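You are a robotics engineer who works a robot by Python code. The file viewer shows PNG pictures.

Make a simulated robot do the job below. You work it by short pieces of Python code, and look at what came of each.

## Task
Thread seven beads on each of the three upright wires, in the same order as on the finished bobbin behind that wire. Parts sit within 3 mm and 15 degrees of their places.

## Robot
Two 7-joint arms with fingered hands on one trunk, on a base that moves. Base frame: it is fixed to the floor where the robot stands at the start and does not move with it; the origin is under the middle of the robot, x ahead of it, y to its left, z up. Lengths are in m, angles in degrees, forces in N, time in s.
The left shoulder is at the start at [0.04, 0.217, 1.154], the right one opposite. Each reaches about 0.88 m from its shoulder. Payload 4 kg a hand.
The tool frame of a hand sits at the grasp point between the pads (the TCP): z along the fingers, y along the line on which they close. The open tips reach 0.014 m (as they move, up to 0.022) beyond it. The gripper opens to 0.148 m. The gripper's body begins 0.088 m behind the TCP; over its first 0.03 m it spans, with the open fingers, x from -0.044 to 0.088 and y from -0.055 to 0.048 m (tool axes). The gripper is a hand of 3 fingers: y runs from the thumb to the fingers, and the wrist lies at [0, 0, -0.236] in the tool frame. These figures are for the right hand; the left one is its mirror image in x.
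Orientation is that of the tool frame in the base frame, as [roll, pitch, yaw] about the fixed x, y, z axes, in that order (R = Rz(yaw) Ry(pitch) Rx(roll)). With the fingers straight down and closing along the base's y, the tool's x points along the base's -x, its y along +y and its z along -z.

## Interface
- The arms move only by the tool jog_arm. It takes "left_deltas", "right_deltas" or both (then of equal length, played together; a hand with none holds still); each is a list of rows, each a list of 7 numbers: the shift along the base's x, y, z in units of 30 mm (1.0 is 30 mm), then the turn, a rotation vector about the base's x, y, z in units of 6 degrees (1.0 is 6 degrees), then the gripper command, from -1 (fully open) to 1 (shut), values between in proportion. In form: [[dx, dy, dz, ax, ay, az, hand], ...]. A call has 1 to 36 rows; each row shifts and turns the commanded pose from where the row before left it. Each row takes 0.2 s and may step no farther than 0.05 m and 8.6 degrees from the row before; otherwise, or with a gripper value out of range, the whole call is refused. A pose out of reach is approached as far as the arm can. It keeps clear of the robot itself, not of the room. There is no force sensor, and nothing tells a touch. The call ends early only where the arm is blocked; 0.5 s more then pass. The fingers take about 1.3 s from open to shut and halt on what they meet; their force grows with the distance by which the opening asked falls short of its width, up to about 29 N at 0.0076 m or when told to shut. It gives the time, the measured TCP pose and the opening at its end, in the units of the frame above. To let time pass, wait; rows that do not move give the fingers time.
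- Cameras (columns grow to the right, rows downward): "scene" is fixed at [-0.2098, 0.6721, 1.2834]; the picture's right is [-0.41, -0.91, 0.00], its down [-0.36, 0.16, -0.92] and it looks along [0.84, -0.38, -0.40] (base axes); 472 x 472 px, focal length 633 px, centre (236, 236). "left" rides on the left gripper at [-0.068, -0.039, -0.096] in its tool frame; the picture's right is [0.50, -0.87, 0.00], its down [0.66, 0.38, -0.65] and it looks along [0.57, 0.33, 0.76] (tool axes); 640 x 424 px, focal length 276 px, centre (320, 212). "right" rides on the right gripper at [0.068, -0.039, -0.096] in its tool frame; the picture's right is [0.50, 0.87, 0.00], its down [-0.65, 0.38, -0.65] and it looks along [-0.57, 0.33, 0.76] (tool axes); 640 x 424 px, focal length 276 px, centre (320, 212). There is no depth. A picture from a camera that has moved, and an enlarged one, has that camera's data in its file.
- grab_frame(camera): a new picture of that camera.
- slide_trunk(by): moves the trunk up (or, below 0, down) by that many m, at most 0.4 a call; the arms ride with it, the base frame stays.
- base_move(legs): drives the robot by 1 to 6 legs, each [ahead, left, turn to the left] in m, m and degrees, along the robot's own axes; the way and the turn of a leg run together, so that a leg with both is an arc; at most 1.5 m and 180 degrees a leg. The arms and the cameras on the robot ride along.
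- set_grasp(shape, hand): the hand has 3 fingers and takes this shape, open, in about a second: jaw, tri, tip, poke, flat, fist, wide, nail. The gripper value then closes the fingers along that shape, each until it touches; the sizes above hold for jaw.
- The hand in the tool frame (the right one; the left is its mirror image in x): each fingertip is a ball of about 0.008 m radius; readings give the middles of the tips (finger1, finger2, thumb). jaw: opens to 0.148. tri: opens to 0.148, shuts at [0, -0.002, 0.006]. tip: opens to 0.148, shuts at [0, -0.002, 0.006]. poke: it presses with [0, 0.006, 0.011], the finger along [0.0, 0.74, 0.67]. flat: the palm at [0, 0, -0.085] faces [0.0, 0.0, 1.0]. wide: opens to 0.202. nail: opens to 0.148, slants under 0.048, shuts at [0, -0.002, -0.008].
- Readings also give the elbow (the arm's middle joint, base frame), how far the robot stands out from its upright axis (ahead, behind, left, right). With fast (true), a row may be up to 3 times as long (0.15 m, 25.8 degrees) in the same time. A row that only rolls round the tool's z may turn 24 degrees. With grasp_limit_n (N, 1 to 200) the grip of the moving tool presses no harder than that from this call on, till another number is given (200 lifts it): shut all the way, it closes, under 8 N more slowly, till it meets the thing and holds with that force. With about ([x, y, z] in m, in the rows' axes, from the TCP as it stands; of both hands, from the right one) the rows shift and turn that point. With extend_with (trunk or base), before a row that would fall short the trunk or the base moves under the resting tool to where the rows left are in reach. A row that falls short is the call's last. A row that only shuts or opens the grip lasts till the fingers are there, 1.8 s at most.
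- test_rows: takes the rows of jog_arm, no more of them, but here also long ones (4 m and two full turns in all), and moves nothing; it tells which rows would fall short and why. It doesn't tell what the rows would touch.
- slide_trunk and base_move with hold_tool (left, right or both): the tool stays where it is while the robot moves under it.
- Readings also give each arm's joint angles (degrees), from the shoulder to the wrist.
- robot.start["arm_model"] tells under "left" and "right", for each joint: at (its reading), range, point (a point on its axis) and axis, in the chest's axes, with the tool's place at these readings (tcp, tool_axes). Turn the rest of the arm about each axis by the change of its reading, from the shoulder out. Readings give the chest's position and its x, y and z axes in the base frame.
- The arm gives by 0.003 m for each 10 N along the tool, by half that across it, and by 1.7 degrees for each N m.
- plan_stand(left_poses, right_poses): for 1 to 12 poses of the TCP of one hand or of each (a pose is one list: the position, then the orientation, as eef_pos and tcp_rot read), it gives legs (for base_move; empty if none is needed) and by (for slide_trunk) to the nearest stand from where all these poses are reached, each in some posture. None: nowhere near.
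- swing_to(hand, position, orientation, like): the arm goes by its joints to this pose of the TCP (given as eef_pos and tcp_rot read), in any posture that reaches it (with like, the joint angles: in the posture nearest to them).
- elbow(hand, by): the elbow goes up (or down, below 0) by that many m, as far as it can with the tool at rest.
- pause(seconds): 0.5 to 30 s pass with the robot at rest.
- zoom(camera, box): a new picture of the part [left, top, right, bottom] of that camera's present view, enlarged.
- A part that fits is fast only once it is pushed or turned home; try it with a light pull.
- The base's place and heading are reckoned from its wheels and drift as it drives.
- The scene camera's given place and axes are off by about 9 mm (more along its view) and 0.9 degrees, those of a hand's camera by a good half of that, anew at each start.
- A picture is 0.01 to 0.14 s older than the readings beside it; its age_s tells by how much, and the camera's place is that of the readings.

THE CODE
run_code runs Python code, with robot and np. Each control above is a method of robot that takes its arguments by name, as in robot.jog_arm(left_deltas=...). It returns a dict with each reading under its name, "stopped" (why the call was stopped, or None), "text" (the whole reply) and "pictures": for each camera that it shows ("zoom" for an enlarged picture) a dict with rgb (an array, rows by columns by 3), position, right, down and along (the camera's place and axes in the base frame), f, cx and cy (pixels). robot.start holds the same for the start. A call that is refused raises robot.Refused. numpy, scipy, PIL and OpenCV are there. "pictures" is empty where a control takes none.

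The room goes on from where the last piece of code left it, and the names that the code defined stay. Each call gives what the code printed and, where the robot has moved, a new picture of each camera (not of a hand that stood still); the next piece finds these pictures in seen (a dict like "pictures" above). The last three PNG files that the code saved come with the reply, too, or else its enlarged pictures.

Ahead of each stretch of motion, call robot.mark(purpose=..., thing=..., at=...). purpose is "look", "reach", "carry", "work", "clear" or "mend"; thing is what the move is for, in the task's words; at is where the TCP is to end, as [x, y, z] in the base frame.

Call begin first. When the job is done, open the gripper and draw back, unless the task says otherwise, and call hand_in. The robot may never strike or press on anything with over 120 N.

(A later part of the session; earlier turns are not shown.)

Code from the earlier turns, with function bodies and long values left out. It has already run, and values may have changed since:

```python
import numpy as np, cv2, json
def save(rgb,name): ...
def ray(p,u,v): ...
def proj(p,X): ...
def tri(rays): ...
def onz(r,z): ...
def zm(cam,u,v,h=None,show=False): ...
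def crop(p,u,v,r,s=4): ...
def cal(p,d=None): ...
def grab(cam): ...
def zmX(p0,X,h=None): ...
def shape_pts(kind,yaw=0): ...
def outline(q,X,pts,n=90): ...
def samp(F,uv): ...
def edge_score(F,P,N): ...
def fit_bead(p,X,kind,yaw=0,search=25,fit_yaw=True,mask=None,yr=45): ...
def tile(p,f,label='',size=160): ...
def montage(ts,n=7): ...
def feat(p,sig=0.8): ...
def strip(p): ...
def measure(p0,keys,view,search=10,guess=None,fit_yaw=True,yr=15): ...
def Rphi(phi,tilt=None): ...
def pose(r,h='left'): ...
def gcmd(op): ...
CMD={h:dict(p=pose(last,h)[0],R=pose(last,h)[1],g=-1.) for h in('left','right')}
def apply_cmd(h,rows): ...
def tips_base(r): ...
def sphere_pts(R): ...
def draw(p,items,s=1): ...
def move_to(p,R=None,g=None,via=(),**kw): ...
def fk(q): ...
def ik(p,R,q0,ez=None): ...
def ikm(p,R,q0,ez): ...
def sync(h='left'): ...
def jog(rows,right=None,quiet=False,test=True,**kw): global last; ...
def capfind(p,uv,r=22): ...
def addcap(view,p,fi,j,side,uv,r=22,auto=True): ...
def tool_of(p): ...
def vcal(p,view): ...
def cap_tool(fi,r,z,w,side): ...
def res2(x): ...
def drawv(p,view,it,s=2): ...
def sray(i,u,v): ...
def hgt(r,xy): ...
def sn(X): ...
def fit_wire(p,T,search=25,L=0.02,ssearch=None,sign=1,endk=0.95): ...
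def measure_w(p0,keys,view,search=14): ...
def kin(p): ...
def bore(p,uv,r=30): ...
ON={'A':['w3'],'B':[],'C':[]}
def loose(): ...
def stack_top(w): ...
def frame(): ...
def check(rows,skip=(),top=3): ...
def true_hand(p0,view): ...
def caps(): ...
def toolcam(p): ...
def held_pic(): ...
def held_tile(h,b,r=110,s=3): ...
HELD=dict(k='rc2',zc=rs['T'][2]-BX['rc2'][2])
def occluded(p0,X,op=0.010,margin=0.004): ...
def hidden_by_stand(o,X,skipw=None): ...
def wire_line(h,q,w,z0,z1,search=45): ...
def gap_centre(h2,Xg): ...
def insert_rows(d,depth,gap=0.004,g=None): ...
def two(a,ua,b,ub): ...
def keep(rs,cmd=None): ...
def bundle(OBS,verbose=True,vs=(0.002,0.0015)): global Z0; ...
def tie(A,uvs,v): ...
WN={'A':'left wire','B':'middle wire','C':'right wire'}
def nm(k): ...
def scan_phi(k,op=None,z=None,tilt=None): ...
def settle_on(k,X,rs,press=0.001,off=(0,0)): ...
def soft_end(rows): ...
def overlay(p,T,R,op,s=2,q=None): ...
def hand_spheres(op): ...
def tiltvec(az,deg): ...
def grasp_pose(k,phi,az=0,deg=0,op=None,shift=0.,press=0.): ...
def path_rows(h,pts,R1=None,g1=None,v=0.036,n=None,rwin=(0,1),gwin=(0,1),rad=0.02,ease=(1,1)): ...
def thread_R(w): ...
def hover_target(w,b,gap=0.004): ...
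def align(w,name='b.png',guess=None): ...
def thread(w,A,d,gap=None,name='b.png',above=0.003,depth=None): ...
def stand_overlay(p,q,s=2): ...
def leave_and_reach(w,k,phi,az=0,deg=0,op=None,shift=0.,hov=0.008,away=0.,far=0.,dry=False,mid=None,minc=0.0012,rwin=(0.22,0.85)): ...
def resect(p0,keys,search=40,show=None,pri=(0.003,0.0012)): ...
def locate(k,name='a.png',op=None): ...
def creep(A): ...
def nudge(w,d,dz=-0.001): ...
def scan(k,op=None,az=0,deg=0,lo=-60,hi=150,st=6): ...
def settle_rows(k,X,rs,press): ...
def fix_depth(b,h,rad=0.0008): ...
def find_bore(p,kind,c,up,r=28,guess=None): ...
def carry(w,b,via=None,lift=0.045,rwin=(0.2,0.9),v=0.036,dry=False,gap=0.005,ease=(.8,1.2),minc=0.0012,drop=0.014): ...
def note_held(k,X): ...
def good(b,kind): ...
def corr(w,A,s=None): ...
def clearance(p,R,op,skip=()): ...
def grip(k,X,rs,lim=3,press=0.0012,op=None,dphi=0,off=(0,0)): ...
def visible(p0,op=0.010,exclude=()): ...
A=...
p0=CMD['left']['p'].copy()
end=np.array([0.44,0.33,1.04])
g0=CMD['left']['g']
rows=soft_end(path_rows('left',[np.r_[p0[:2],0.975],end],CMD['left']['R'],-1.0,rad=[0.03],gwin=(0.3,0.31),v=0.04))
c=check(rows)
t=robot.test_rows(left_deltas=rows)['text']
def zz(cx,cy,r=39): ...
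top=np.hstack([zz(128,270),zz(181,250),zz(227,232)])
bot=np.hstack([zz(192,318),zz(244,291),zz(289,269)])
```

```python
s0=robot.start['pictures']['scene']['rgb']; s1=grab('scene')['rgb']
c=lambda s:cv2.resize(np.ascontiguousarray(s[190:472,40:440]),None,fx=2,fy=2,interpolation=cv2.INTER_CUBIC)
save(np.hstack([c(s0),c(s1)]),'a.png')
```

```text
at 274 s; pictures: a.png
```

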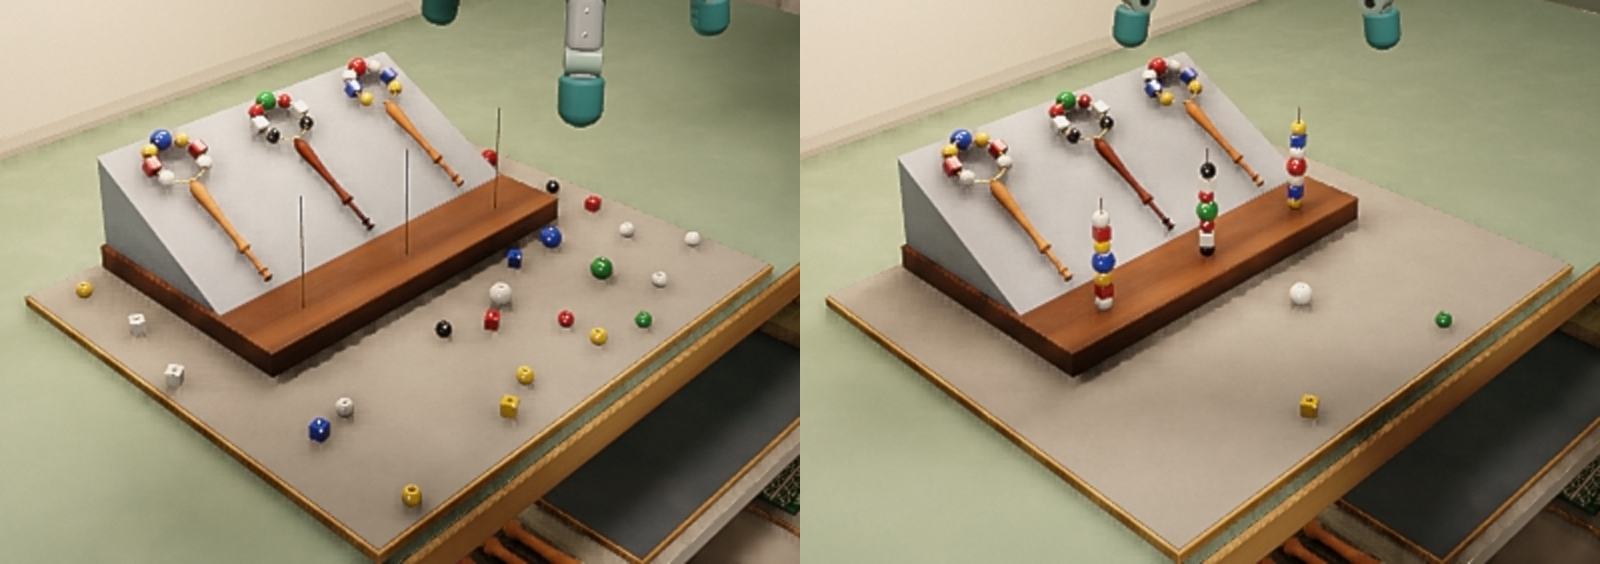

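Request:
hand_in()

```text
Handed in.
```

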